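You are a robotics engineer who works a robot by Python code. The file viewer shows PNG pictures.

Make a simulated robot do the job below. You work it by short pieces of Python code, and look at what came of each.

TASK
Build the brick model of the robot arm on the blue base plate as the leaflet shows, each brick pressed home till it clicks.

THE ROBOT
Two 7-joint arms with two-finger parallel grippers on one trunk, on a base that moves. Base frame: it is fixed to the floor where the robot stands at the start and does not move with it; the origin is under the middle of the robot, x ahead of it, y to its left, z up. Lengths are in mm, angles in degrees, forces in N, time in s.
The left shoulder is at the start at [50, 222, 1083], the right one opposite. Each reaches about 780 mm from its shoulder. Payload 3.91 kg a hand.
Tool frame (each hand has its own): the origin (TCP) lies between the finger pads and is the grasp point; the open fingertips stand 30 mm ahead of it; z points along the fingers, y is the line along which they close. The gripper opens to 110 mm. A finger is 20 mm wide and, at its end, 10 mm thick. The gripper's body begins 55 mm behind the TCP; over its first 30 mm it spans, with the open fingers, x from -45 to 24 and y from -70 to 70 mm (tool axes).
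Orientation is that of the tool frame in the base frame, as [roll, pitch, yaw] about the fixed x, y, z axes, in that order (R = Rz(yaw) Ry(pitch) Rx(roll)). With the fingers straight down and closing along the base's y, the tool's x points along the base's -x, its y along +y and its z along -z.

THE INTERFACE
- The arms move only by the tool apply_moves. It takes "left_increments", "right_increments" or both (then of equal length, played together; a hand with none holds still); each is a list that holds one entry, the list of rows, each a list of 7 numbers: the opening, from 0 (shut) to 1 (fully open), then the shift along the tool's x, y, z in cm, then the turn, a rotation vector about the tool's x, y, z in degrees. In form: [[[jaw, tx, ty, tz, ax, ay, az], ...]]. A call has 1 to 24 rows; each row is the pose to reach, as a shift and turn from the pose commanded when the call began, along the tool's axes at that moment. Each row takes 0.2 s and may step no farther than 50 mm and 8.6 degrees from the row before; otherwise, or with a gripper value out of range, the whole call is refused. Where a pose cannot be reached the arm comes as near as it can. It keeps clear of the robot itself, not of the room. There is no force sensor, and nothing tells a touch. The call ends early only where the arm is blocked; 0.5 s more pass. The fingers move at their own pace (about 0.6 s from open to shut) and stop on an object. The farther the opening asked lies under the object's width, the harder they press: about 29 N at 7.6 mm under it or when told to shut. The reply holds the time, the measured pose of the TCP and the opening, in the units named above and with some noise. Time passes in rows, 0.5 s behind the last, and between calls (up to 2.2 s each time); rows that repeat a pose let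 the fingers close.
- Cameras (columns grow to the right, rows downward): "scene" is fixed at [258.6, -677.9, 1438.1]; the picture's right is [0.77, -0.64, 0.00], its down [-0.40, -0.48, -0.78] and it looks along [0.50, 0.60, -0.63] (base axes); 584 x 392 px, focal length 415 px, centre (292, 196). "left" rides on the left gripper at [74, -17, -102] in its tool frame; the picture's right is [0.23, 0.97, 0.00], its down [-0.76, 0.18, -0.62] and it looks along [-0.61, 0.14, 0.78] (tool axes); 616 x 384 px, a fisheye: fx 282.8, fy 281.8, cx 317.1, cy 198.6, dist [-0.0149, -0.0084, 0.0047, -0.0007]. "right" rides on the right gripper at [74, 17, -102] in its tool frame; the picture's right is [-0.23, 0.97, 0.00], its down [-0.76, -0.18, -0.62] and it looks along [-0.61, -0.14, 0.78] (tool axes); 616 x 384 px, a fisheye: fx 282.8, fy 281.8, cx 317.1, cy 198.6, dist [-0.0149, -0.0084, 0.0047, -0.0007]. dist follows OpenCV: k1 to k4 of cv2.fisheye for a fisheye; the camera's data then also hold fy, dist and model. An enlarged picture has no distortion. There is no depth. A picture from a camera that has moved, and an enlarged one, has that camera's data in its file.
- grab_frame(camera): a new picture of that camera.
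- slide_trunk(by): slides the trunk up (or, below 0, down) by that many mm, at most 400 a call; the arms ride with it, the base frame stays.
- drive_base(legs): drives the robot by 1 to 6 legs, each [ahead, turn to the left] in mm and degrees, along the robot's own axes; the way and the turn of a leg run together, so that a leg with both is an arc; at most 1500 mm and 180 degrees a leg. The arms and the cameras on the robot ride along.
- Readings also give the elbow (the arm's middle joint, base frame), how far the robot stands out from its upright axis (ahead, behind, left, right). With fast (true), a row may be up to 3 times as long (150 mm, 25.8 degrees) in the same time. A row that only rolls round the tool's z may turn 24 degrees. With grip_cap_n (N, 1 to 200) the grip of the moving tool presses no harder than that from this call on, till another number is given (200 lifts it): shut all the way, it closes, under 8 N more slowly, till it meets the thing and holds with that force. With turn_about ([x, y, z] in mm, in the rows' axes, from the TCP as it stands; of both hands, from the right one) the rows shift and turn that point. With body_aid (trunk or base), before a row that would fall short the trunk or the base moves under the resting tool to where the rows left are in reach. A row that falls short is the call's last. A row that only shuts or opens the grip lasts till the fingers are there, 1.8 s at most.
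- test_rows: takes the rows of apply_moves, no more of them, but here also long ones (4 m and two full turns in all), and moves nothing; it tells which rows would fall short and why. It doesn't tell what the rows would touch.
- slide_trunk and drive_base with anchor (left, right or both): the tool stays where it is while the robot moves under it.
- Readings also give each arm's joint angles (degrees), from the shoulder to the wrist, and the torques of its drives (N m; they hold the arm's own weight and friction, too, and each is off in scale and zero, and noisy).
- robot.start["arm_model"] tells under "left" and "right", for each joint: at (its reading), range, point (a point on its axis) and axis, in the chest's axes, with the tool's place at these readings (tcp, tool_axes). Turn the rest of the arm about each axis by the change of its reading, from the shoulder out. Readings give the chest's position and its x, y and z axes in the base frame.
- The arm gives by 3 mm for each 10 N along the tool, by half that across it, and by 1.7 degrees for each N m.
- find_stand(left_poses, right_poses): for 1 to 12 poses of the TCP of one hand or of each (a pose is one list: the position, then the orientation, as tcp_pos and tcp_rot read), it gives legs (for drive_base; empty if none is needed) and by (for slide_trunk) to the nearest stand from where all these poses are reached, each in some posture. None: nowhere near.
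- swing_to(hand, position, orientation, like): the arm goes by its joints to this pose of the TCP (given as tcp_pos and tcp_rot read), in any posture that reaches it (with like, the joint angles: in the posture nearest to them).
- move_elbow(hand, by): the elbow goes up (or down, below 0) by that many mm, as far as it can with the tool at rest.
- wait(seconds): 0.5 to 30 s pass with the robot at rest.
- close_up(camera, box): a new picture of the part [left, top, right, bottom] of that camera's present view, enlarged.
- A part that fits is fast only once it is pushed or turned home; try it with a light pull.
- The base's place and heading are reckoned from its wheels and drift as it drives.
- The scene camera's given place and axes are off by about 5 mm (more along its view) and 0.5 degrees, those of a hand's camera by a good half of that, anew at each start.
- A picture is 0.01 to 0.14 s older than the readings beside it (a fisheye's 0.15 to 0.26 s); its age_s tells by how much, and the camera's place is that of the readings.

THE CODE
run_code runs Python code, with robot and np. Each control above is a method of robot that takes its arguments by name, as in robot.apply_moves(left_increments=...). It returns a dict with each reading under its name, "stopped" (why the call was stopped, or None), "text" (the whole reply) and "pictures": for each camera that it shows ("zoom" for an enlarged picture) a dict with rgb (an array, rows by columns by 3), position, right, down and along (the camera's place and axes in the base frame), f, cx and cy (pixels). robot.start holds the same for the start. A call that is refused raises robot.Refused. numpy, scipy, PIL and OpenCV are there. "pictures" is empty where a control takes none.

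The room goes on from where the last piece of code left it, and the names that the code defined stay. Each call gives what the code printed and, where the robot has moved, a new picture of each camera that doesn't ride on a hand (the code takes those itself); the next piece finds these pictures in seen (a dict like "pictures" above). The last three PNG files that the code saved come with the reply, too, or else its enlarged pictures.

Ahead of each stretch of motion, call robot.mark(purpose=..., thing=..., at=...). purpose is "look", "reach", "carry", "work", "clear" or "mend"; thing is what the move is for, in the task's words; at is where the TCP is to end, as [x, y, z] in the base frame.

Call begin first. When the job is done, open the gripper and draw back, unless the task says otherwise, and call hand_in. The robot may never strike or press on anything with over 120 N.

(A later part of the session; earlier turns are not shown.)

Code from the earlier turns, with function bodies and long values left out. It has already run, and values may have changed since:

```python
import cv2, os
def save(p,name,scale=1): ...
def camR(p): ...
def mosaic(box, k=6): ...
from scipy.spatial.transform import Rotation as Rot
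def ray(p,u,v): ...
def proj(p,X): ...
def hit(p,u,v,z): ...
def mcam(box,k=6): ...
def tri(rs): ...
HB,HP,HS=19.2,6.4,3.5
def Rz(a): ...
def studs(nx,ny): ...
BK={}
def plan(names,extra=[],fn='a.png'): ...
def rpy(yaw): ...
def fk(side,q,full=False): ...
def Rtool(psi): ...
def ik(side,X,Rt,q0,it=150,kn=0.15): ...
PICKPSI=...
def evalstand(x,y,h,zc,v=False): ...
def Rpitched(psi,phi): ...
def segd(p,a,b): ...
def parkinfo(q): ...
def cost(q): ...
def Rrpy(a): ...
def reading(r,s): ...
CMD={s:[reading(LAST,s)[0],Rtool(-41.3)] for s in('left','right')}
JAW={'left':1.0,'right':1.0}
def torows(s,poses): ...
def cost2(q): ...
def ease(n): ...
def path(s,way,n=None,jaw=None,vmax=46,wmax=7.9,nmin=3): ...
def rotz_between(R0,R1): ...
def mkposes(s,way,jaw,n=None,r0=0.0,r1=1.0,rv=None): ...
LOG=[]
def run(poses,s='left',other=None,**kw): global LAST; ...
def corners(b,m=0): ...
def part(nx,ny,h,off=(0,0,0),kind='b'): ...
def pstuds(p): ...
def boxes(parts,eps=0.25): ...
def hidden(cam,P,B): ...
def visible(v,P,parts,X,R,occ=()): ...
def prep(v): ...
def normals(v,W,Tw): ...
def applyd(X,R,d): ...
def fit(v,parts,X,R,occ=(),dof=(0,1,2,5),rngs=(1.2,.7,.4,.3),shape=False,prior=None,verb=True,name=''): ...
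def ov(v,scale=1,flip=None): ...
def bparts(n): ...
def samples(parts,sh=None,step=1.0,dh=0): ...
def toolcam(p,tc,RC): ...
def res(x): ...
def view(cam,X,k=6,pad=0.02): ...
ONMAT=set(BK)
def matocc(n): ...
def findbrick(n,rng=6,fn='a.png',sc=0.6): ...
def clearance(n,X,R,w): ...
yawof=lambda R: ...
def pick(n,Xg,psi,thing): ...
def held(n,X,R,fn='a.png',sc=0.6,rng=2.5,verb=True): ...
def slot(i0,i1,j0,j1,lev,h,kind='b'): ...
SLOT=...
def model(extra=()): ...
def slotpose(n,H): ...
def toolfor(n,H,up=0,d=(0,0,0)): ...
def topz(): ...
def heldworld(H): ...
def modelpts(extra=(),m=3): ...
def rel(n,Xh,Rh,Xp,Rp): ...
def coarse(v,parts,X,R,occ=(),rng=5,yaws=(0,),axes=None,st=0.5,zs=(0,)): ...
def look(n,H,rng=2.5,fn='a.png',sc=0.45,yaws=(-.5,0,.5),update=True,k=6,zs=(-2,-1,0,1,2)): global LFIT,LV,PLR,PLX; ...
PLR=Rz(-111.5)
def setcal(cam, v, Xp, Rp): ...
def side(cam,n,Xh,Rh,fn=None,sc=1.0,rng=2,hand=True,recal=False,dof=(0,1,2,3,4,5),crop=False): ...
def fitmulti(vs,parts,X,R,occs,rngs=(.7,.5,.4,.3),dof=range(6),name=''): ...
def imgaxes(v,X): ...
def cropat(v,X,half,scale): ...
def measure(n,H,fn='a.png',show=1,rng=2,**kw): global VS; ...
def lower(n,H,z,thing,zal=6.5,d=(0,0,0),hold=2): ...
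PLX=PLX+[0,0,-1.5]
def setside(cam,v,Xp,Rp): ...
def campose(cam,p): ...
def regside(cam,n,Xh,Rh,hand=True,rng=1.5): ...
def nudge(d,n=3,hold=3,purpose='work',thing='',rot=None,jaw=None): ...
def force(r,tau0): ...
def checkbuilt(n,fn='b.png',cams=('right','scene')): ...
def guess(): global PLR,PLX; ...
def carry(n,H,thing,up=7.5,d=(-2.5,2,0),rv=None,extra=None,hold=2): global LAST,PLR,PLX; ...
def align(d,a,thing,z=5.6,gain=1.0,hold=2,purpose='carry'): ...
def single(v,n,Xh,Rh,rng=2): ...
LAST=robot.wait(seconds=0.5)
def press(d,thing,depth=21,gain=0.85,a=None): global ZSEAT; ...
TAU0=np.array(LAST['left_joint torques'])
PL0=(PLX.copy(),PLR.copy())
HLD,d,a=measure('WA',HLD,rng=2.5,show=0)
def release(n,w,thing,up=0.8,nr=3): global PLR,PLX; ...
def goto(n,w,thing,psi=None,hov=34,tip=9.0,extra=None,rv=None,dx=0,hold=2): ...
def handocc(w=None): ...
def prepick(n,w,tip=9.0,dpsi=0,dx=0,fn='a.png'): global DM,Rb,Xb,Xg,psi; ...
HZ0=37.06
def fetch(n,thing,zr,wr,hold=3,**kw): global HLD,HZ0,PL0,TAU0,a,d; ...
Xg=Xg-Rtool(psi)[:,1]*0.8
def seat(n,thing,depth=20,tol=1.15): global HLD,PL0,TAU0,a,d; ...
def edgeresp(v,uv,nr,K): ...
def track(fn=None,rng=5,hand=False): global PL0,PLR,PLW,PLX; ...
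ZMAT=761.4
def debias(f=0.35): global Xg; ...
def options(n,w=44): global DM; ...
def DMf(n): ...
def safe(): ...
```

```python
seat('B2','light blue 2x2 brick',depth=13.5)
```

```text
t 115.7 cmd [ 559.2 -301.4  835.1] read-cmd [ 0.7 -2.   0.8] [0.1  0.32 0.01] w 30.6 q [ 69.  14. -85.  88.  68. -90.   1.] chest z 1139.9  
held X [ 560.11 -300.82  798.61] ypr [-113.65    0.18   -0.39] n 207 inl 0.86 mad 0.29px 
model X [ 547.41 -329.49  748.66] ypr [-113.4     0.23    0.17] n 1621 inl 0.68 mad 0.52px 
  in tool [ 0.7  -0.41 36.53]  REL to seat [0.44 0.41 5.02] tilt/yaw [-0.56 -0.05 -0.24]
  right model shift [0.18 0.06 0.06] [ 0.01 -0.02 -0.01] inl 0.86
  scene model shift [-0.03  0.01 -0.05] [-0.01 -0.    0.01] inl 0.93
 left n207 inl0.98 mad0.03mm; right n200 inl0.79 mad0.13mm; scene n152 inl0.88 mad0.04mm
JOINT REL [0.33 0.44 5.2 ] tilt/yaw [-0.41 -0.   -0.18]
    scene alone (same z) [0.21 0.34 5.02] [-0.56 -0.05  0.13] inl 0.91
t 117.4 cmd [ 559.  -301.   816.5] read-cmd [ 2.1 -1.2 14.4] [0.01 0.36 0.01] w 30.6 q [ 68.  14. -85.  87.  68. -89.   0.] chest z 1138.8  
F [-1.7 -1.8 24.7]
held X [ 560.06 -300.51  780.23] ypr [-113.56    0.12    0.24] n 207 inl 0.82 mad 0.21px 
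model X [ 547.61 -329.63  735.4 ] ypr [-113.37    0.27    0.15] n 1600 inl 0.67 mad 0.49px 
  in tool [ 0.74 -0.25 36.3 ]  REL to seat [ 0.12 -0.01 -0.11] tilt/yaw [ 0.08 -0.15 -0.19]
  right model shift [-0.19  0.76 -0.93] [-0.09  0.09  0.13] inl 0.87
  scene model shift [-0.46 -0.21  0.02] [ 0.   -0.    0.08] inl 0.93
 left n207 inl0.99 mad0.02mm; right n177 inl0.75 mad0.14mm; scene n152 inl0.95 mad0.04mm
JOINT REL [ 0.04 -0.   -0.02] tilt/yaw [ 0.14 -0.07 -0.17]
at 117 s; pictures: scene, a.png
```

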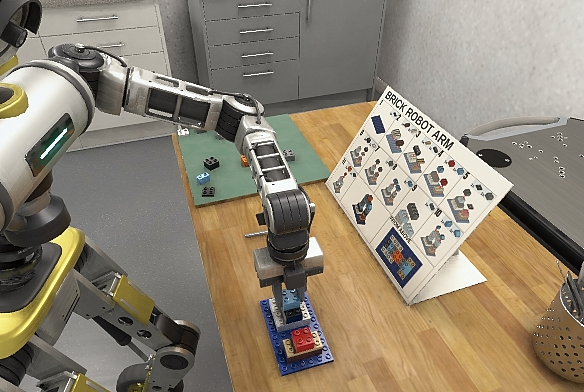

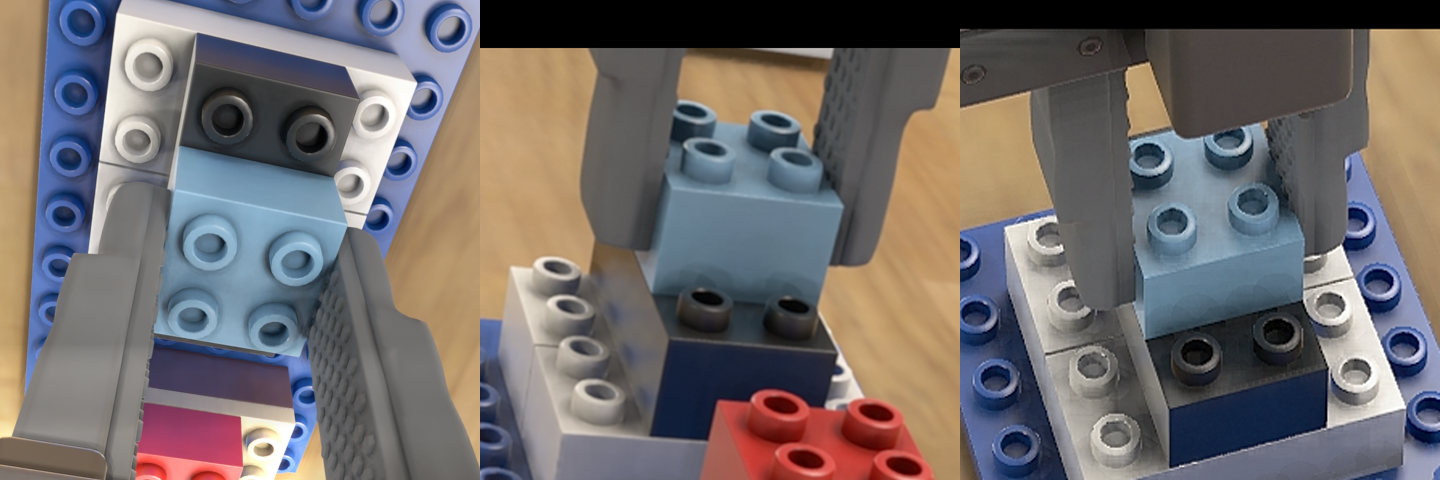

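```python
RAMP=[0.25]
def ease(n):
    u=np.arange(1,n+1)/n
    g=np.linspace(0,1,401);v=np.minimum(1,np.minimum(g,1-g)/RAMP[0]);v=np.sin(v*np.pi/2);c=np.cumsum(v);c=(c-c[0])/(c[-1]-c[0]);return np.interp(u,g,c)
def mkfit(way,jaw,nmax,plus=0,**kw):
    for rp in(0.25,0.21,0.18):
        RAMP[0]=rp;ps=mkposes('left',way,jaw,**kw)
        if len(ps)+plus<=nmax: break
    if plus and len(ps)+plus<=24: ps=mkposes('left',way,jaw,n=len(ps)+plus,**kw)
    RAMP[0]=0.25;return ps
def testposes(ps):
    q=ps if len(ps)<=24 else ps[len(ps)%2-1::2][1-len(ps)%2:]
    t=robot.test_rows(left_increments=[torows('left',ps if len(ps)<=24 else ps[1::2]+[ps[-1]])])['text'];assert t.startswith('every row'),t
def goto(n,w,thing,psi=None,hov=34,tip=7.0,extra=None,rv=None,dx=0,hold=2,frm=None,dz=28):
    psi=PICKPSI[n] if psi is None else psi;Rt=Rtool(psi)
    Xt=BK[n]['c']+DMf(n)+[0,0,30+tip+hov]+Rt[:,0]*dx;X0=CMD['left'][0];j0=JAW['left']
    zc=max(topz()+32+28,X0[2]+40);z1=Xt[2]+dz
    pre=np.r_[Xt[:2]+0.12*(X0-Xt)[:2],z1+8] if frm is None else np.array(frm,float)
    way=[X0+[0,0,24],np.r_[X0[:2],max(X0[2]+44,zc-12)],np.r_[X0[:2]+0.14*(Xt-X0)[:2],zc+10]]+(extra or [])+[pre,np.r_[Xt[:2],z1-6],(Xt,Rt)]
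    ps=mkfit(way,lambda u:j0+(w/110-j0)*np.clip((u-.15)/.4,0,1),23,r0=0.08,r1=0.93,rv=rv);testposes(ps)
    ps+=[ps[-1]]*min(hold,max(0,24-len(ps)));print(len(ps),'rows')
    robot.mark(purpose='reach',thing=thing,at=list(map(float,Xt)))
    return run(ps)
def carry(n,H,thing,up=7.5,d=(-2,1,0),rv=None,extra=None,hold=3,first=None,dry=False):
    global PLX,PLR,LAST
    PLX,PLR=PL0[0].copy(),PL0[1].copy()
    Xt,Rt=toolfor(n,H,up,d);Rt=Rtool(yawof(Rt)+180);X0=CMD['left'][0]
    zc=max(topz()+H[0][2]+20,Xt[2]+30);z0=max(X0[2]+62,min(zc,X0[2]+80))
    back=PLR@np.array([-3.,2.5,0])
    way=(first or [X0+[0,0,48],np.r_[X0[:2]+0.10*(Xt-X0)[:2],z0+12]])+(extra or [])+[np.r_[Xt[:2]+0.14*(X0-Xt)[:2],zc+10]+PLR@[0,14,0],np.r_[Xt[:2],zc]+back,(Xt,Rt)]
    ps=mkfit(way,0.0,24,plus=1,r0=0.08,r1=0.88,rv=rv);testposes(ps)
    k=min(hold,max(0,24-len(ps)));ps+=[ps[-1]]*k
    robot.mark(purpose='carry',thing=thing,at=list(map(float,Xt)))
    ONMAT.discard(n);print(len(ps),'rows');r=run(ps)
    if k<hold-1: LAST=robot.wait(seconds=0.5)
    return r
for n in('KP1','GC'): options(n)
release('B2',43,'light blue 2x2 brick',up=0.0)
goto('KP1',46,'black 2x2 plate',psi=-128.25,tip=3,hov=30,dz=20,extra=[np.array([680,-50,890.])],frm=[668,70,856])
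prepick('KP1',46,tip=3);Xg[2]=ZMAT+32.4
track();checkbuilt('B2',fn=None)
```

```text
KP1 -128.2 [(23.3, 'B1'), (89.3, 'K2')]
KP1 -38.2 [(10.6, 'B1'), (65.3, 'K2')]
GC -125.5 [(6.4, 'B3A'), (59.2, 'G4')]
GC -35.5 [(22.9, 'B3A'), (40.7, 'G4')]
t 118.7 cmd [ 559.  -301.   829.9] read-cmd [ 2.2 -1.5  1. ] [-0.11  0.08 -0.09] w 42.5 q [ 68.  14. -85.  88.  67. -89.   1.] chest z 1139.5  
15 rows
t 121.9 cmd [636.  121.2 824.4] read-cmd [-1.6 -2.  -0.8] [-0.28 -0.03  0.25] w 46.3 q [ 55. 103. -93. 137.  66. -59. -46.] chest z 1140.6  
KP1 X [636.56 121.7  761.3 ] ypr [-38.85   0.97   0.37] n 282 inl 0.89 mad 0.31px 
  vs map [ 2.   1.4 -0.7]
grasp [636.6 121.7 794.3] -128.9 [(23.0, 'B1'), (89.2, 'K2')]
plate moved [-0.03 -0.83  0.  ] 0.41 inl 0.93 now [ 547.  -330.9  748.6] -112.83
  right model shift [-0.28 -0.01 -0.08] [-0.05 -0.01  0.01] inl 0.88
  scene model shift [ 0.23 -0.06  0.39] [-0.01  0.01 -0.  ] inl 0.93
 right n256 inl0.94 mad0.08mm; scene n299 inl0.99 mad0.03mm
PLACED B2 [-0.07 -0.02  0.09] [ 0.17  0.16 -0.12]
at 122 s; pictures: scene, a.png
```

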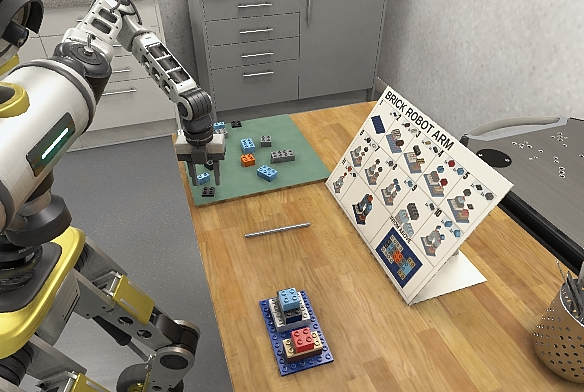

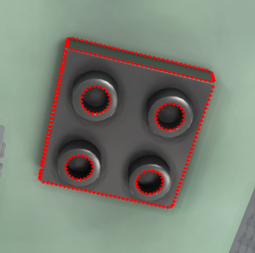

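```python
debias()
fetch('KP1','black 2x2 plate',(31.3,34.6),31.5,d=(-2,0.5,0),first=[Xg+[0,0,36],Xg+[22,-45,62]],extra=[np.array([660,-70,885.])])
if safe(): seat('KP1','black 2x2 plate',depth=13)
```

```text
t 123.7 cmd [636.  121.  793.8] read-cmd [-0.4 -0.2  0.1] [-0.3   0.11 -0.15] w 30.8 q [ 52.  99. -96. 133.  61. -55. -45.] chest z 1140.6  
held KP1 X [635.21 119.55 763.29] ypr [-39.12  -2.42  -0.13] n 198 inl 0.87 mad 0.38px 
  in tool [-1.62  0.28 30.51]
Traceback (most recent call last):
  File "code57", line 3, in <module>
    fetch('KP1','black 2x2 plate',(31.3,34.6),31.5,d=(-2,0.5,0),first=[Xg+[0,0,36],Xg+[22,-45,62]],extra=[np.array([660,-70,885.])])
    ~~~~~^^^^^^^^^^^^^^^^^^^^^^^^^^^^^^^^^^^^^^^^^^^^^^^^^^^^^^^^^^^^^^^^^^^^^^^^^^^^^^^^^^^^^^^^^^^^^^^^^^^^^^^^^^^^^^^^^^^^^^^^^^^
  File "code43", line 6, in fetch
    assert zr[0]<HLD[0][2]<zr[1] and wr-3<LAST['left_grip_width']<wr+.5 and abs(HLD[0][1])<1
           ^^^^^^^^^^^^^^^^^^^^^^^^^^^^^^^^^^^^^^^^^^^^^^^^^^^^^^^^^^^^^^^^^^^^^^^^^^^^^^^^^
AssertionError
at 124 s; pictures: scene, 1069_zoom.png, 1070_zoom.png, 1071_zoom.png
```

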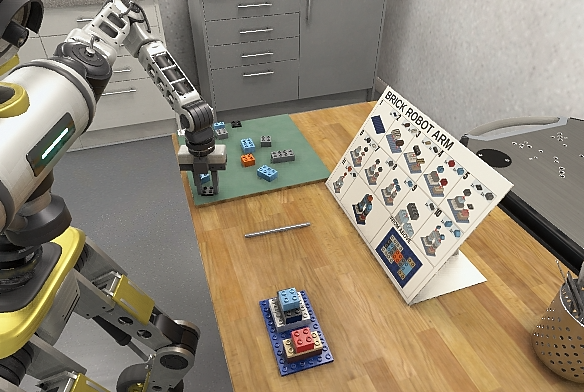

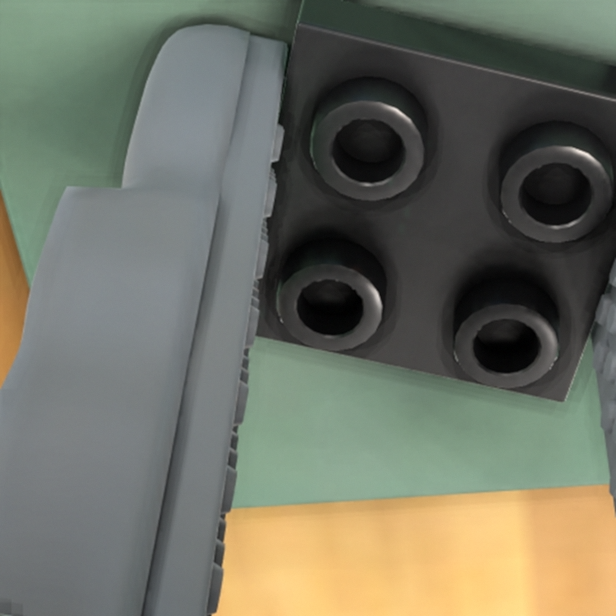

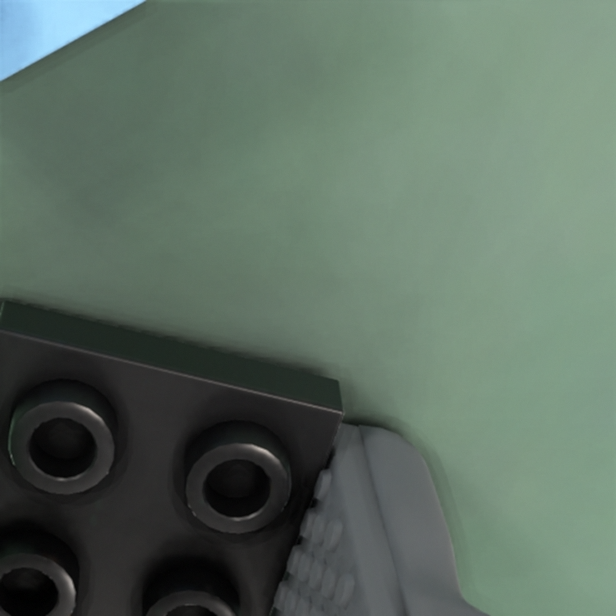

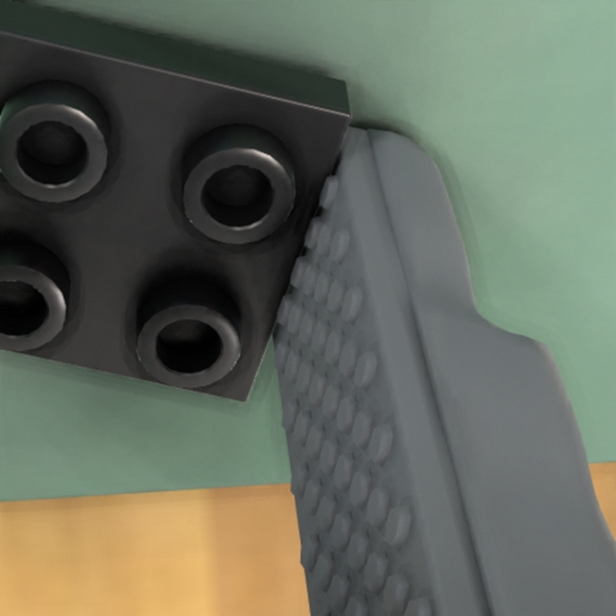

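```python
X0,R0=CMD['left'];X1=X0+R0@np.array([-1.5,0,-1.4])
robot.mark(purpose='mend',thing='black 2x2 plate: grip it level',at=list(map(float,X1)))
run([(X0,R0,36/110),(X1,R0,36/110),(X1,R0,36/110),(X1,R0,36/110),(X1,R0,0.0)])
Xh,Rh=heldworld((np.array([-0.5,0,32.8]),HLD[1]))
HLD=held('KP1',Xh,Rz(yawof(Rh)),fn='a.png',rng=3,sc=.5)
```

```text
t 125.3 cmd [635.1 119.8 795.2] read-cmd [ 0.5  0.3 -0.7] [-0.22  0.05 -0.15] w 30.9 q [ 52.  99. -96. 133.  61. -55. -44.] chest z 1140.6  
held KP1 X [635.13 119.95 763.15] ypr [-38.31   3.07   0.09] n 198 inl 0.88 mad 0.44px 
  in tool [ 1.400e-01 -3.000e-02  3.205e+01]
at 125 s; pictures: scene, a.png
```

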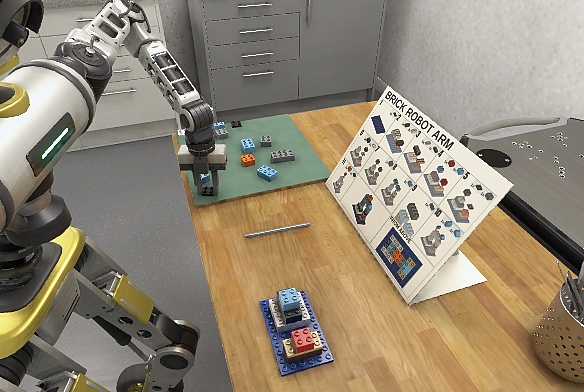

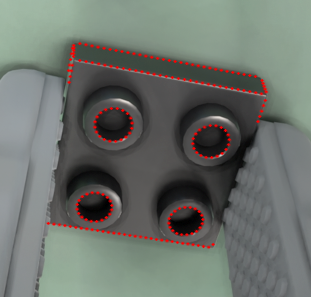

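```python
Xh,Rh=heldworld(HLD);b=dict(BK['KP1']);b['c']=Xh
v=view('scene',corners(b,18),pad=0.003);save((255*(v['rgb']/255.)**0.7).astype(np.uint8),'b.png',3.5)
HLD=held('KP1',Xh,Rh,fn='a.png',rng=1,sc=1.3)
```

```text
held KP1 X [635.13 119.99 763.22] ypr [-38.33   3.13   0.11] n 199 inl 0.89 mad 0.41px 
  in tool [ 0.17 -0.06 31.98]
at 125 s; pictures: b.png, a.png
```

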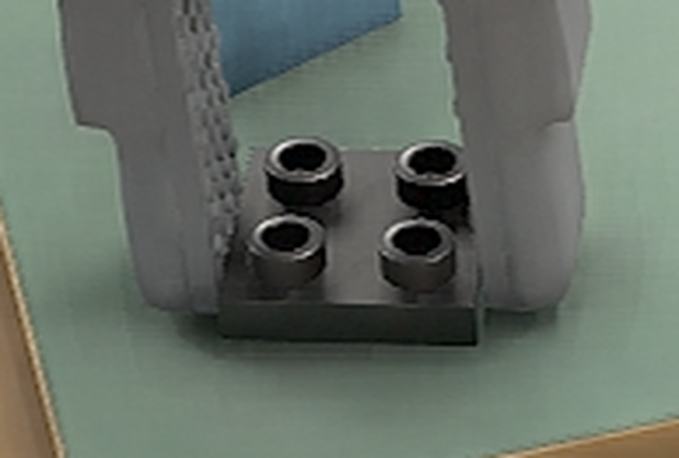

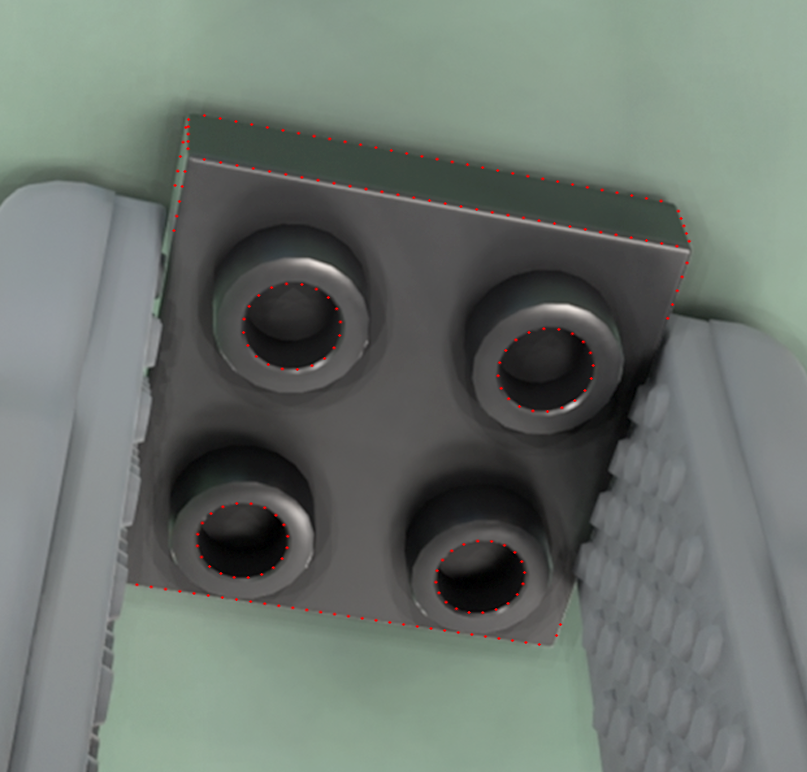

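```python
def bring(n,thing,hold=3,**kw):
    global HLD,TAU0,d,a,PL0,HZ0
    PL0=(np.r_[PL0[0][:2],748.6],Rz(yawof(PL0[1])))
    carry(n,HLD,thing,hold=hold,**kw);TAU0=np.array(LAST['left_joint torques'])
    guess();HLD,d,a=measure(n,HLD,rng=3,show=1);HZ0=HLD[0][2];PL0=(PLX.copy(),PLR.copy())
    single(VS[2],n,*LFIT[:2])
import re
def carry(n,H,thing,up=7.5,d=(-2,1,0),rv=None,extra=None,hold=3,first=None,dry=False):
    global PLX,PLR,LAST
    PLX,PLR=PL0[0].copy(),PL0[1].copy()
    Xt,Rt=toolfor(n,H,up,d);X0=CMD['left'][0]
    if Rt[2,2]>-np.cos(np.radians(0.8)) : pass
    else:
        Rt=Rtool(yawof(Rt)+180);Xt=PLX+PLR@(SLOT[n]['off']+np.array(d,float)+[0,0,up])-Rt@H[0]
    zc=max(topz()+H[0][2]+20,Xt[2]+30);z0=max(X0[2]+62,min(zc,X0[2]+80))
    back=PLR@np.array([-3.,2.5,0])
    way=(first or [X0+[0,0,48],np.r_[X0[:2]+0.10*(Xt-X0)[:2],z0+12]])+(extra or [])+[np.r_[Xt[:2]+0.14*(X0-Xt)[:2],zc+10]+PLR@[0,14,0],np.r_[Xt[:2],zc]+back,(Xt,Rt)]
    ps=mkfit(way,0.0,24,plus=1,r0=0.08,r1=0.88,rv=rv);testposes(ps)
    k=min(hold,max(0,24-len(ps)));ps+=[ps[-1]]*k
    robot.mark(purpose='carry',thing=thing,at=list(map(float,Xt)))
    ONMAT.discard(n);print(len(ps),'rows');r=run(ps)
    if k<hold-1: LAST=robot.wait(seconds=0.5)
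    return r
Xg=CMD['left'][0].copy()
bring('KP1','black 2x2 plate',d=(-2,0.5,0),first=[Xg+[0,0,36],Xg+[22,-45,62]],extra=[np.array([660,-70,885.])])
```

```text
19 rows
t 129.3 cmd [ 528.1 -372.9  839.2] read-cmd [-1.5 -0.3  1.1] [-0.    0.04  0.24] w 30.9 q [ 70.  -2. -84.  70.  66. -89.  -1.] chest z 1139.2  
held X [ 529.61 -373.45  807.32] ypr [-22.94  -0.04  -0.11] n 199 inl 0.88 mad 0.36px 
model X [ 548.12 -330.1   748.85] ypr [-1.1302e+02  1.8000e-01 -1.1000e-01] n 1690 inl 0.59 mad 0.66px 
  in tool [ 0.15 -0.11 31.96]  REL to seat [-1.05 -0.19  7.42] tilt/yaw [ 0.14 -0.29  0.08]
  right model shift [ 0.33 -0.05 -0.07] [0.03 0.   0.01] inl 0.85
  scene model shift [-0.32  0.08 -0.6 ] [-0.03 -0.01  0.  ] inl 0.96
 left n199 inl0.99 mad0.03mm; right n165 inl0.93 mad0.11mm; scene n127 inl0.53 mad0.20mm
JOINT REL [-1.33 -0.33  7.84] tilt/yaw [-0.02  0.11 -0.01]
    scene alone (same z) [-1.86 -0.17  7.42] [ 0.14 -0.29  0.01] inl 0.95
at 129 s; pictures: scene, a.png
```

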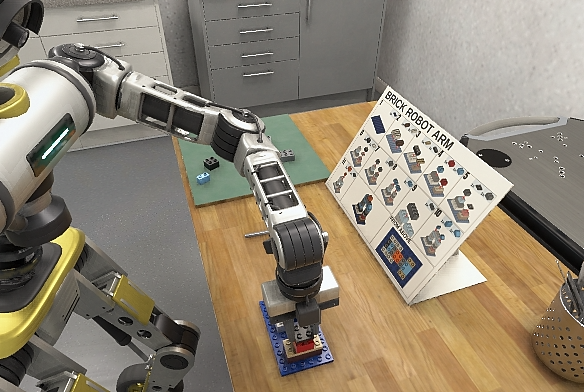

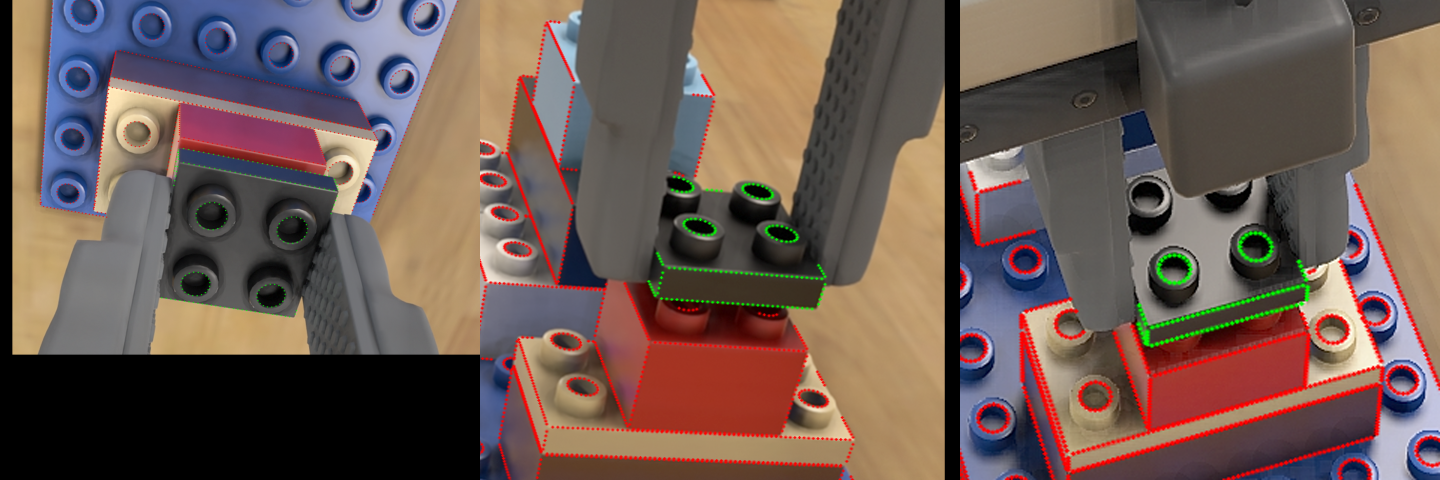

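```python
def seat(n,thing,depth=20,tol=1.15,z=5.6):
    global HLD,d,a,PL0,TAU0
    align(d,a,thing,hold=3,gain=1.0,z=z)
    guess();HLD,d,a=measure(n,HLD,rng=2,fn='a.png');ds=single(VS[2],n,*heldworld(HLD));PL0=(PLX.copy(),PLR.copy());TAU0=np.array(LAST['left_joint torques'])
    if np.abs(ds-d).max()<0.6: d=(d+ds)/2
    if np.abs(d[:2]).max()>tol or abs(a[2])>0.8 or not 4.3<d[2]<7.5: print('NOT ALIGNED');return
    press(d,thing,depth)
    guess();HLD,d,a=measure(n,HLD,rng=2.5,show=0)
seat('KP1','black 2x2 plate',depth=14.5)
```

```text
t 130.4 cmd [ 527.9 -374.2  837. ] read-cmd [ 0.3  0.9 -0.6] [0.11 0.01 0.23] w 30.8 q [ 70.  -2. -84.  69.  66. -89.  -2.] chest z 1139.2  
held X [ 529.38 -374.72  805.12] ypr [-22.92  -0.04  -0.13] n 199 inl 0.86 mad 0.30px 
model X [ 546.65 -330.46  749.19] ypr [-1.1313e+02  9.0000e-02 -7.0000e-02] n 1632 inl 0.62 mad 0.60px 
  in tool [ 0.22 -0.15 31.91]  REL to seat [-0.6   1.43  4.81] tilt/yaw [ 0.11 -0.22  0.21]
  right model shift [ 0.27 -0.05  0.04] [-0.01 -0.   -0.01] inl 0.86
  scene model shift [-0.06  0.01 -0.08] [-0.01  0.02  0.  ] inl 0.95
 left n199 inl0.96 mad0.03mm; right n163 inl0.91 mad0.09mm; scene n126 inl0.73 mad0.15mm
JOINT REL [-0.82  1.29  5.15] tilt/yaw [-0.08  0.07  0.09]
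    scene alone (same z) [-0.9   1.19  5.15] [-0.08  0.07  0.07] inl 0.88
NOT ALIGNED
at 130 s; pictures: scene, a.png
```

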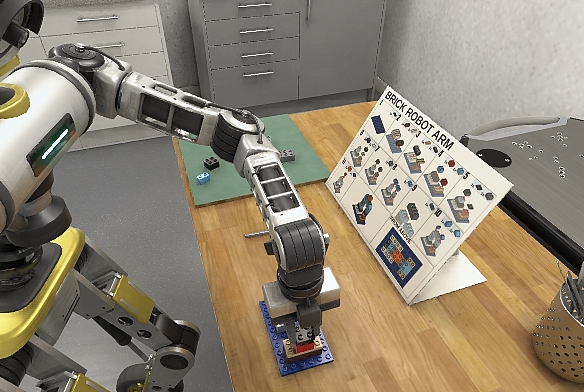

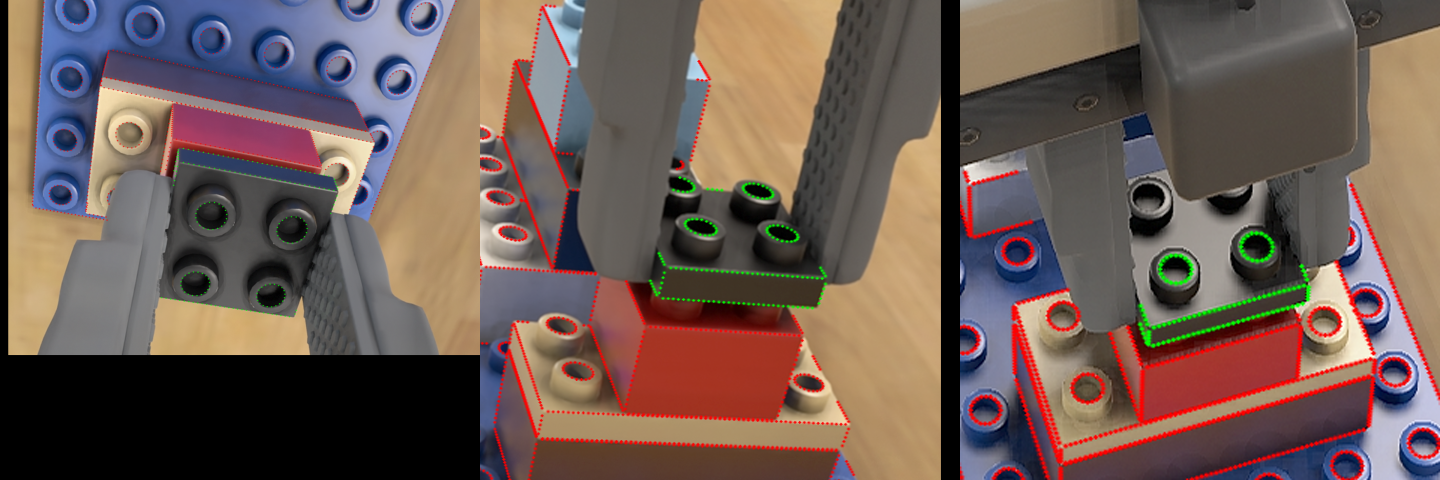

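```python
a=a*0
seat('KP1','black 2x2 plate',depth=14.5,z=5.3)
for c,R,r in LOG[-4:]: print(r['left_joint angles'],r['left_joint torques'],r['chest position'],r['chest axes'][0])
```

```text
t 131.5 cmd [ 526.4 -374.5  837.1] read-cmd [ 0. -0. -0.] [0.11 0.01 0.23] w 30.8 q [ 70.  -2. -84.  69.  66. -89.  -1.] chest z 1139.2  
held X [ 527.93 -375.06  805.28] ypr [-22.91  -0.15  -0.16] n 199 inl 0.89 mad 0.31px 
model X [ 547.09 -330.35  749.53] ypr [-1.1313e+02  7.0000e-02 -5.0000e-02] n 1667 inl 0.58 mad 0.69px 
  in tool [ 0.21 -0.12 31.9 ]  REL to seat [ 0.57 -0.1   4.61] tilt/yaw [ 0.2  -0.24  0.22]
  right model shift [-0.27  0.01  0.01] [0.   0.04 0.03] inl 0.86
  scene model shift [0.   0.   0.01] [ 0.    0.01 -0.  ] inl 0.96
 left n199 inl0.97 mad0.03mm; right n165 inl0.96 mad0.10mm; scene n127 inl0.73 mad0.13mm
JOINT REL [ 0.31 -0.25  5.01] tilt/yaw [-0.05  0.08  0.07]
    scene alone (same z) [ 0.24 -0.27  5.01] [-0.05  0.08 -0.11] inl 0.88
t 133.3 cmd [ 526.7 -374.4  817.6] read-cmd [ 0.6 -1.  13.3] [-0.19 -0.18 -0.07] w 30.8 q [ 69.  -3. -84.  68.  65. -88.  -2.] chest z 1139.9  
F [-1.9 -1.1 26.7]
held X [ 528.48 -373.57  789.53] ypr [-24.02   1.46   0.62] n 201 inl 0.90 mad 0.30px 
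model X [ 546.91 -328.83  735.46] ypr [-113.03    0.26   -0.14] n 1586 inl 0.59 mad 0.66px 
  in tool [ 1.54 -0.21 28.12]  REL to seat [0.14 0.41 3.09] tilt/yaw [-1.32  0.38 -1.01]
  right model shift [ 0.95  0.93 -0.4 ] [-0.09  0.06 -0.03] inl 0.86
  scene model shift [-0.07  0.04 -0.16] [ 0.05  0.05 -0.01] inl 0.95
 left n183 inl0.99 mad0.04mm; right n157 inl0.92 mad0.08mm; scene n117 inl0.61 mad0.14mm
JOINT REL [-0.12  0.28  3.49] tilt/yaw [-1.45  0.67 -1.08]
[70.0, -1.9, -83.9, 69.8, 65.9, -89.2, -1.0] [10.27, -4.57, 7.28, 3.08, -0.13, -0.28, -0.26] [234.3, -21.1, 1139.2] [0.751, -0.6603, 0.0]
[69.9, -2.1, -84.0, 69.1, 65.7, -88.8, -1.5] [10.32, -3.89, 7.29, 3.1, -0.17, -0.22, -0.21] [234.3, -21.2, 1139.2] [0.751, -0.6603, 0.0]
[69.8, -2.3, -84.0, 69.0, 65.7, -88.9, -1.3] [10.11, -3.86, 7.1, 3.26, -0.15, -0.18, -0.22] [234.3, -21.1, 1139.2] [0.751, -0.6603, 0.0]
[69.1, -2.7, -84.0, 67.8, 65.0, -88.0, -2.2] [1.37, -1.54, -2.47, 1.6, -0.07, 1.07, -0.23] [232.5, -20.5, 1139.9] [0.751, -0.6603, 0.0022]
at 133 s; pictures: scene, a.png
```

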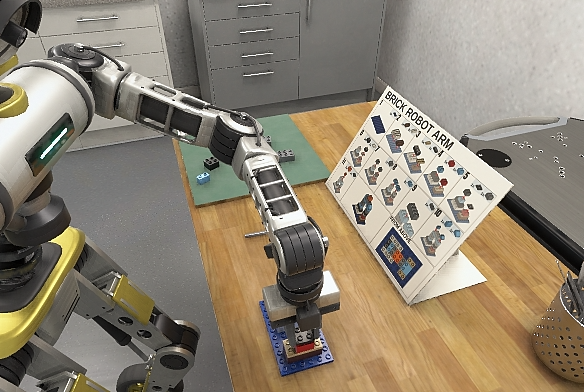

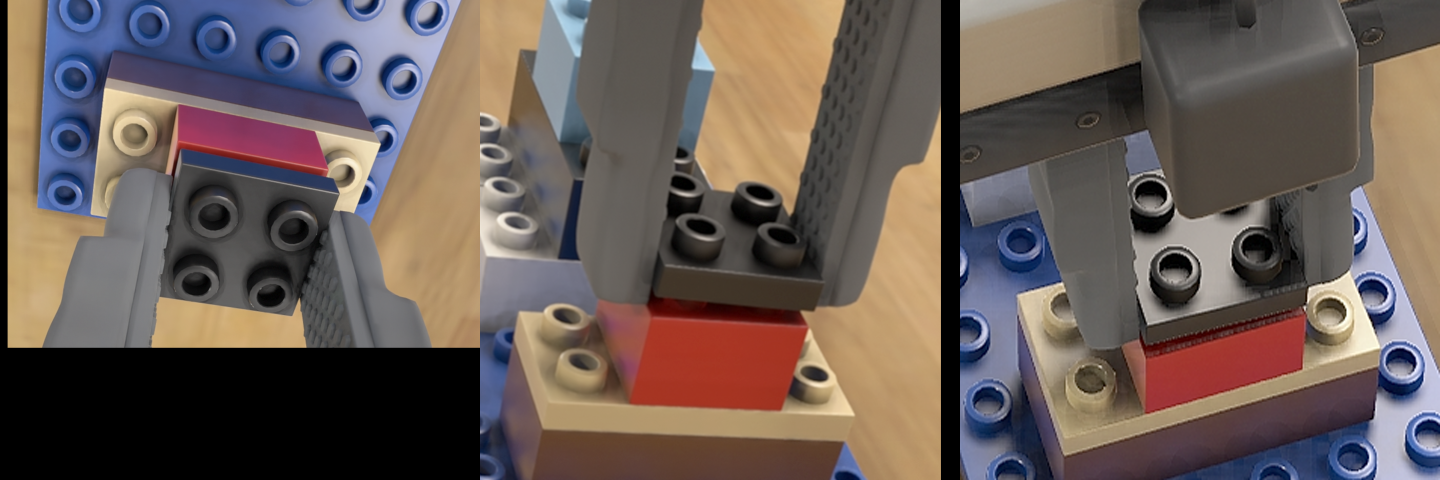

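```python
r=nudge([0,0,13.0],n=3,hold=3,purpose='mend',thing='black 2x2 plate: ease off');print(force(r,TAU0))
guess();HLD,d,a=measure('KP1',HLD,rng=2.5,show=0,fn=None)
Xh=heldworld(HLD)[0]
save(np.hstack([cropat(v,Xh+[0,0,2],28,700) for v in VS[1:]]),'a.png')
```

```text
t 134.6 cmd [ 526.7 -374.4  830.6] read-cmd [ 0.6 -1.   0.6] [-0.11  0.    0.03] w 30.9 q [ 70.  -2. -85.  68.  66. -88.  -1.] chest z 1138.7  
tau [9.57, -4.18, 5.91, 2.83, -0.29, 0.0, -0.26] q [70.1, -2.4, -85.2, 68.4, 66.4, -87.5, -1.4]
[-1.37450785 -0.60021625  3.0831147 ]
held X [ 528.49 -373.53  802.6 ] ypr [-24.01   1.38   0.71] n 184 inl 0.88 mad 0.35px 
model X [ 547.14 -328.87  748.19] ypr [-1.1306e+02  3.2000e-01 -6.0000e-02] n 1587 inl 0.59 mad 0.66px 
  in tool [ 1.6  -0.22 28.06]  REL to seat [0.09 0.28 3.47] tilt/yaw [-1.31  0.4  -0.96]
  right model shift [-0.63 -0.98 -0.01] [ 0.05 -0.1   0.01] inl 0.83
  scene model shift [ 0.1  -0.01  0.12] [-0.03 -0.04 -0.01] inl 0.96
 left n184 inl0.97 mad0.03mm; right n159 inl0.94 mad0.07mm; scene n116 inl0.63 mad0.12mm
JOINT REL [-0.08  0.19  3.74] tilt/yaw [-1.44  0.59 -1.02]
at 135 s; pictures: scene, a.png
```

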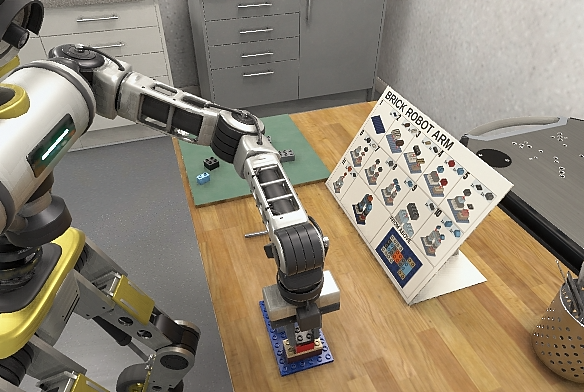

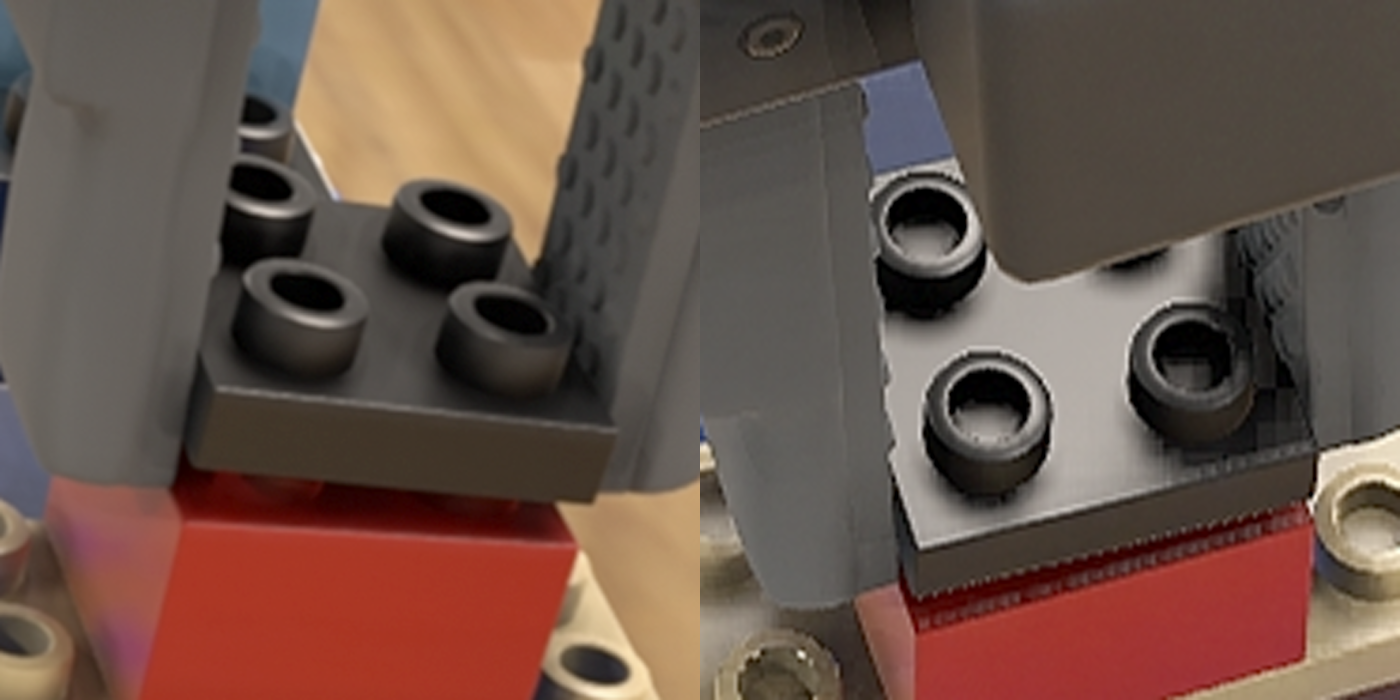

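```python
X0,R0=CMD['left'];Rv=Rtool(yawof(PLR));Xc=PLX+PLR@SLOT['KP1']['off']
X1=np.r_[Xc[:2],Xc[2]+HP+4.2+3.6+4.5+31.7];rv=rotz_between(R0,Rv);Rm=lambda u:Rot.from_rotvec(rv*u).as_matrix()@R0
Xa=X0+[0,0,0.8]
ps=[(Xa,R0,0.0),(Xa,R0,0.0),(Xa,R0,39/110),(Xa+[0,0,7],R0,39/110),(np.r_[(X0[:2]+X1[:2])/2,X1[2]-2],Rm(.5),39/110),(X1,Rv,39/110),(X1,Rv,39/110),(X1,Rv,7/110),(X1,Rv,7/110)]
robot.mark(purpose='mend',thing='black 2x2 plate: press home with the fingertips',at=list(map(float,X1)))
run(ps)
def lookfree(n,zoff,fn='a.png',half=30):
    """model pose by the left camera; pose of the loose or seated part n by all cameras"""
    global PLX,PLR,PL0,VS
    guess();R=PLR@Rz(90 if (BK[n]['nx']!=SLOT[n]['nx']) else 0);X=PLX+PLR@(SLOT[n]['off']+[0,0,zoff])
    b=dict(BK[n]);b['c']=X;b['yaw']=yawof(R)
    v=view('left',np.vstack([modelpts(),corners(b,3)]));oc=[handocc(),(boxes(bparts(n),eps=-0.7),X,R)]
    Xp,Rp=coarse(v,model(),PLX,PLR,oc,rng=3,yaws=(-.5,0,.5),zs=(-2,-1,0,1,2),st=.33)
    PLX,PLR=fit(v,model(),Xp,Rp,oc,rngs=(1,1,.7,.7,.5,.4),dof=range(6),name='model')
    R=PLR@Rz(90 if (BK[n]['nx']!=SLOT[n]['nx']) else 0);X=PLX+PLR@(SLOT[n]['off']+[0,0,zoff])
    VS=[v,regside('right',n,X,R),regside('scene',n,X,R)];oc=[handocc(),(boxes(model(),eps=.6),PLX,PLR)]
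    X,R=coarse(VS[1],bparts(n),X,R,oc,rng=2.5,axes=[PLR[:,1],PLR[:,2]],st=.25)
    X,R=fitmulti(VS,bparts(n),X,R,[oc]*3,rngs=(1.2,1,.7,.5,.4,.3))
    d,a=rel(n,X,R,PLX,PLR);print('PART REL',d.round(2),a.round(2))
    for v in VS: v['show']=0
    if fn: save(np.hstack([cropat(v,X+[0,0,4],half,480) for v in VS]),fn)
    return d,a
PL0=(PLX.copy(),PLR.copy());d,a=lookfree('KP1',3.3)
print('tip over part centre',(PLR.T@(CMD['left'][0]+CMD['left'][1]@[0,0,31.7]-PLX)-SLOT['KP1']['off']).round(2))
```

```text
t 137.2 cmd [ 528.3 -373.3  849.5] read-cmd [-1.2 -2.1 -0.2] [0.04 0.09 0.06] w 7.9 q [ 71.  -2. -83.  68.  70. -90.  -3.] chest z 1138.8  
model X [ 544.22 -327.52  749.69] ypr [-1.1282e+02  2.9000e-01 -1.0000e-02] n 1781 inl 0.66 mad 0.56px 
  right model shift [-0.9  -1.56  0.06] [0.01 0.1  0.27] inl 0.43
  scene model shift [ 0.06 -1.98  0.71] [-0.12  0.01  0.32] inl 0.52
 left n196 inl0.47 mad0.02mm; right n219 inl0.29 mad0.14mm; scene n200 inl0.28 mad0.24mm
PART REL [ 0.06 -3.27  5.49] [-5.25  0.9   2.02]
tip over part centre [ 0.05  3.05 17.19]
at 137 s; pictures: scene, a.png
```

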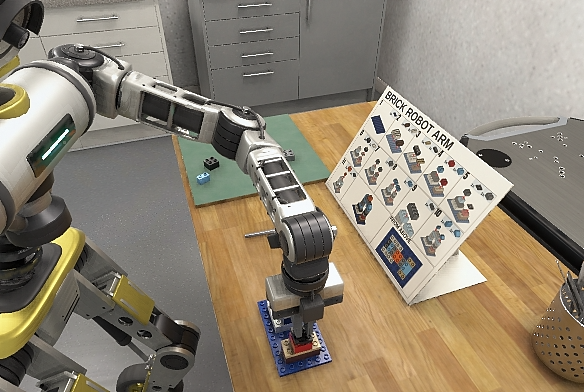

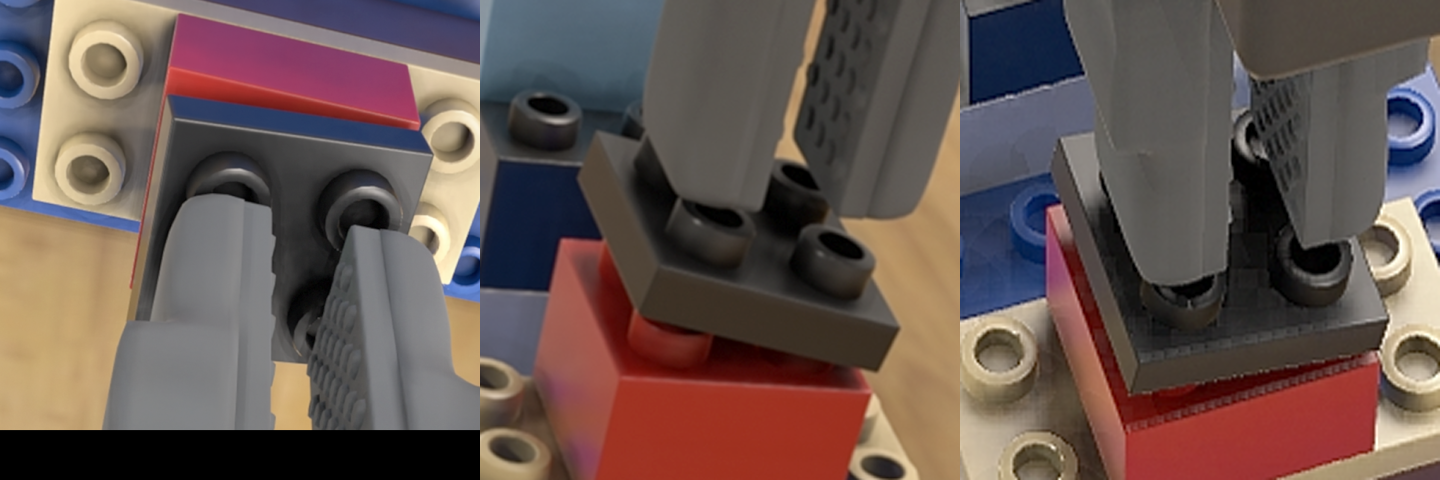

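```python
track(hand=True);PL0=(np.array([544.22,-327.52,749.69]),Rz(-112.82))
PLX,PLR=PL0[0].copy(),Rot.from_euler('ZYX',[-112.82,.29,0],degrees=True).as_matrix()
n='KP1';X=PLX+PLR@(SLOT[n]['off']+[0,0,6]);R=PLR
VS=[VS[0],regside('right',n,X,R,rng=3),regside('scene',n,X,R,rng=3)]
oc=[handocc()]
best=[]
for v in VS: prep(v)
P,T,K=samples(bparts(n),step=2);oks=[visible(v,P,bparts(n),X,R,oc) for v in VS]
def score(x):
    Xx=PLX+PLR@(SLOT[n]['off']+x[:3]);Rx=PLR@Rot.from_rotvec(np.radians(x[3:])).as_matrix();s=0
    for v,ok in zip(VS,oks):
        if 'bl' not in v:
            v['bl']={'gx':cv2.GaussianBlur(v['gx'],(0,0),.35*v['f']/np.linalg.norm(X-v['position'])),'gy':cv2.GaussianBlur(v['gy'],(0,0),.35*v['f']/np.linalg.norm(X-v['position']))}
        uv,nr,t=normals(v,P[ok]@Rx.T+Xx,T[ok]@Rx.T);e=edgeresp(v['bl'],uv[:,None],nr,K[ok]);s+=np.sqrt(e*v['f']/np.linalg.norm(X-v['position'])).mean()
    return -s
from scipy.optimize import differential_evolution
so=differential_evolution(score,[(-3,3),(-3,4),(3,8),(-14,-3),(-6,6),(-5,5)],seed=0,maxiter=70,popsize=20,tol=1e-4);print(so.x.round(2),so.fun)
X=PLX+PLR@(SLOT[n]['off']+so.x[:3]);R=PLR@Rot.from_rotvec(np.radians(so.x[3:])).as_matrix()
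for v in VS: v['ov']=[];v['show']=1
X,R=fitmulti(VS,bparts(n),X,R,[oc]*3);d,a=rel(n,X,R,PLX,PLR);print(d.round(2),a.round(2))
print('stud tops',((pstuds(bparts(n)[0])+[0,0,4.1])@R.T+X-PLX)@PLR-SLOT[n]['off'])
print('bottom corners',(np.array([[1,1,0],[1,-1,0],[-1,1,0],[-1,-1,0]])*15.75@R.T+X-PLX)@PLR-SLOT[n]['off'])
save(np.hstack([cropat(v,X+[0,0,4],28,600) for v in VS]),'a.png')
```

```text
plate moved [-0.21 -3.54  0.  ] 0.22 inl 0.90 now [ 543.9 -329.3  748.6] -112.61
  right model shift [-0.04 -0.11 -0.2 ] [-0.05 -0.01  0.03] inl 0.85
  scene model shift [-0.05 -0.03 -0.02] [-0.06  0.03  0.02] inl 0.93
[  0.1    0.18   4.98 -10.01  -0.35  -0.25] -17.711165102045424
 left n165 inl0.98 mad0.08mm; right n197 inl0.83 mad0.09mm; scene n177 inl0.93 mad0.11mm
[0.01 0.15 5.04] [-9.88  0.57 -0.15]
stud tops [[-7.8987342  -5.90537069 16.82939147]
 [-7.87192732  9.85747423 14.0849423 ]
 [ 8.10042459 -5.95954285 16.67452622]
 [ 8.12723147  9.80330207 13.93007705]]
bottom corners [[ 15.78358676  15.61141065   2.18183895]
 [ 15.73081072 -15.4216903    7.58497325]
 [-15.71475712  15.71806208   2.4867299 ]
 [-15.76753316 -15.31503887   7.8898642 ]]
at 137 s; pictures: a.png
```

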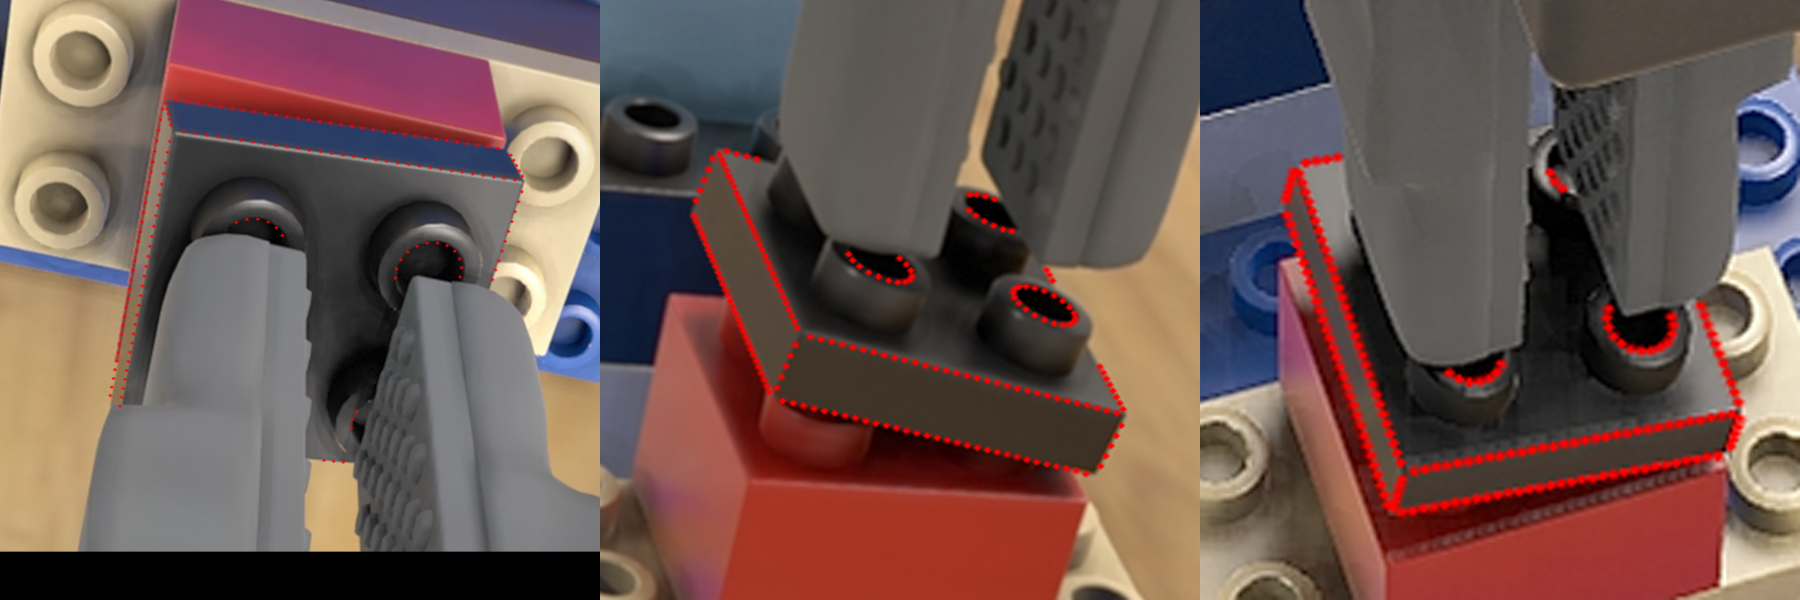

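```python
TAU0=np.array(LAST['left_joint torques'])
r=nudge([0,-2.0,-5.5],n=4,hold=2,purpose='mend',thing='black 2x2 plate: press home with the fingertips');print(force(r,TAU0))
d,a=lookfree('KP1',2.5)
print('tip over part centre',(PLR.T@(CMD['left'][0]+CMD['left'][1]@[0,0,31.7]-PLX)-SLOT['KP1']['off']).round(2))
```

```text
t 138.5 cmd [ 526.4 -372.5  844. ] read-cmd [-0.3 -1.8  2.2] [0.04 0.09 0.06] w 7.9 q [ 71.  -2. -83.  68.  69. -90.  -3.] chest z 1138.8  
tau [9.75, -4.09, 6.28, 2.82, -0.04, -0.17, -0.23] q [70.8, -2.2, -82.9, 67.8, 69.3, -89.7, -2.8]
[-1.23981661e-03  1.22649597e-01  2.54546979e+00]
model X [ 544.03 -327.33  748.23] ypr [-112.82    0.31   -0.  ] n 1714 inl 0.67 mad 0.53px 
  right model shift [ 0.13  0.04 -0.  ] [-0.03 -0.02 -0.02] inl 0.86
  scene model shift [-0.02  0.03 -0.06] [ 0.02 -0.01 -0.02] inl 0.96
 left n153 inl0.82 mad0.06mm; right n174 inl0.97 mad0.06mm; scene n161 inl0.79 mad0.06mm
PART REL [ 0.01 -0.03  3.34] [0.03 0.49 0.18]
tip over part centre [ 0.15  1.31 13.16]
at 139 s; pictures: scene, a.png
```

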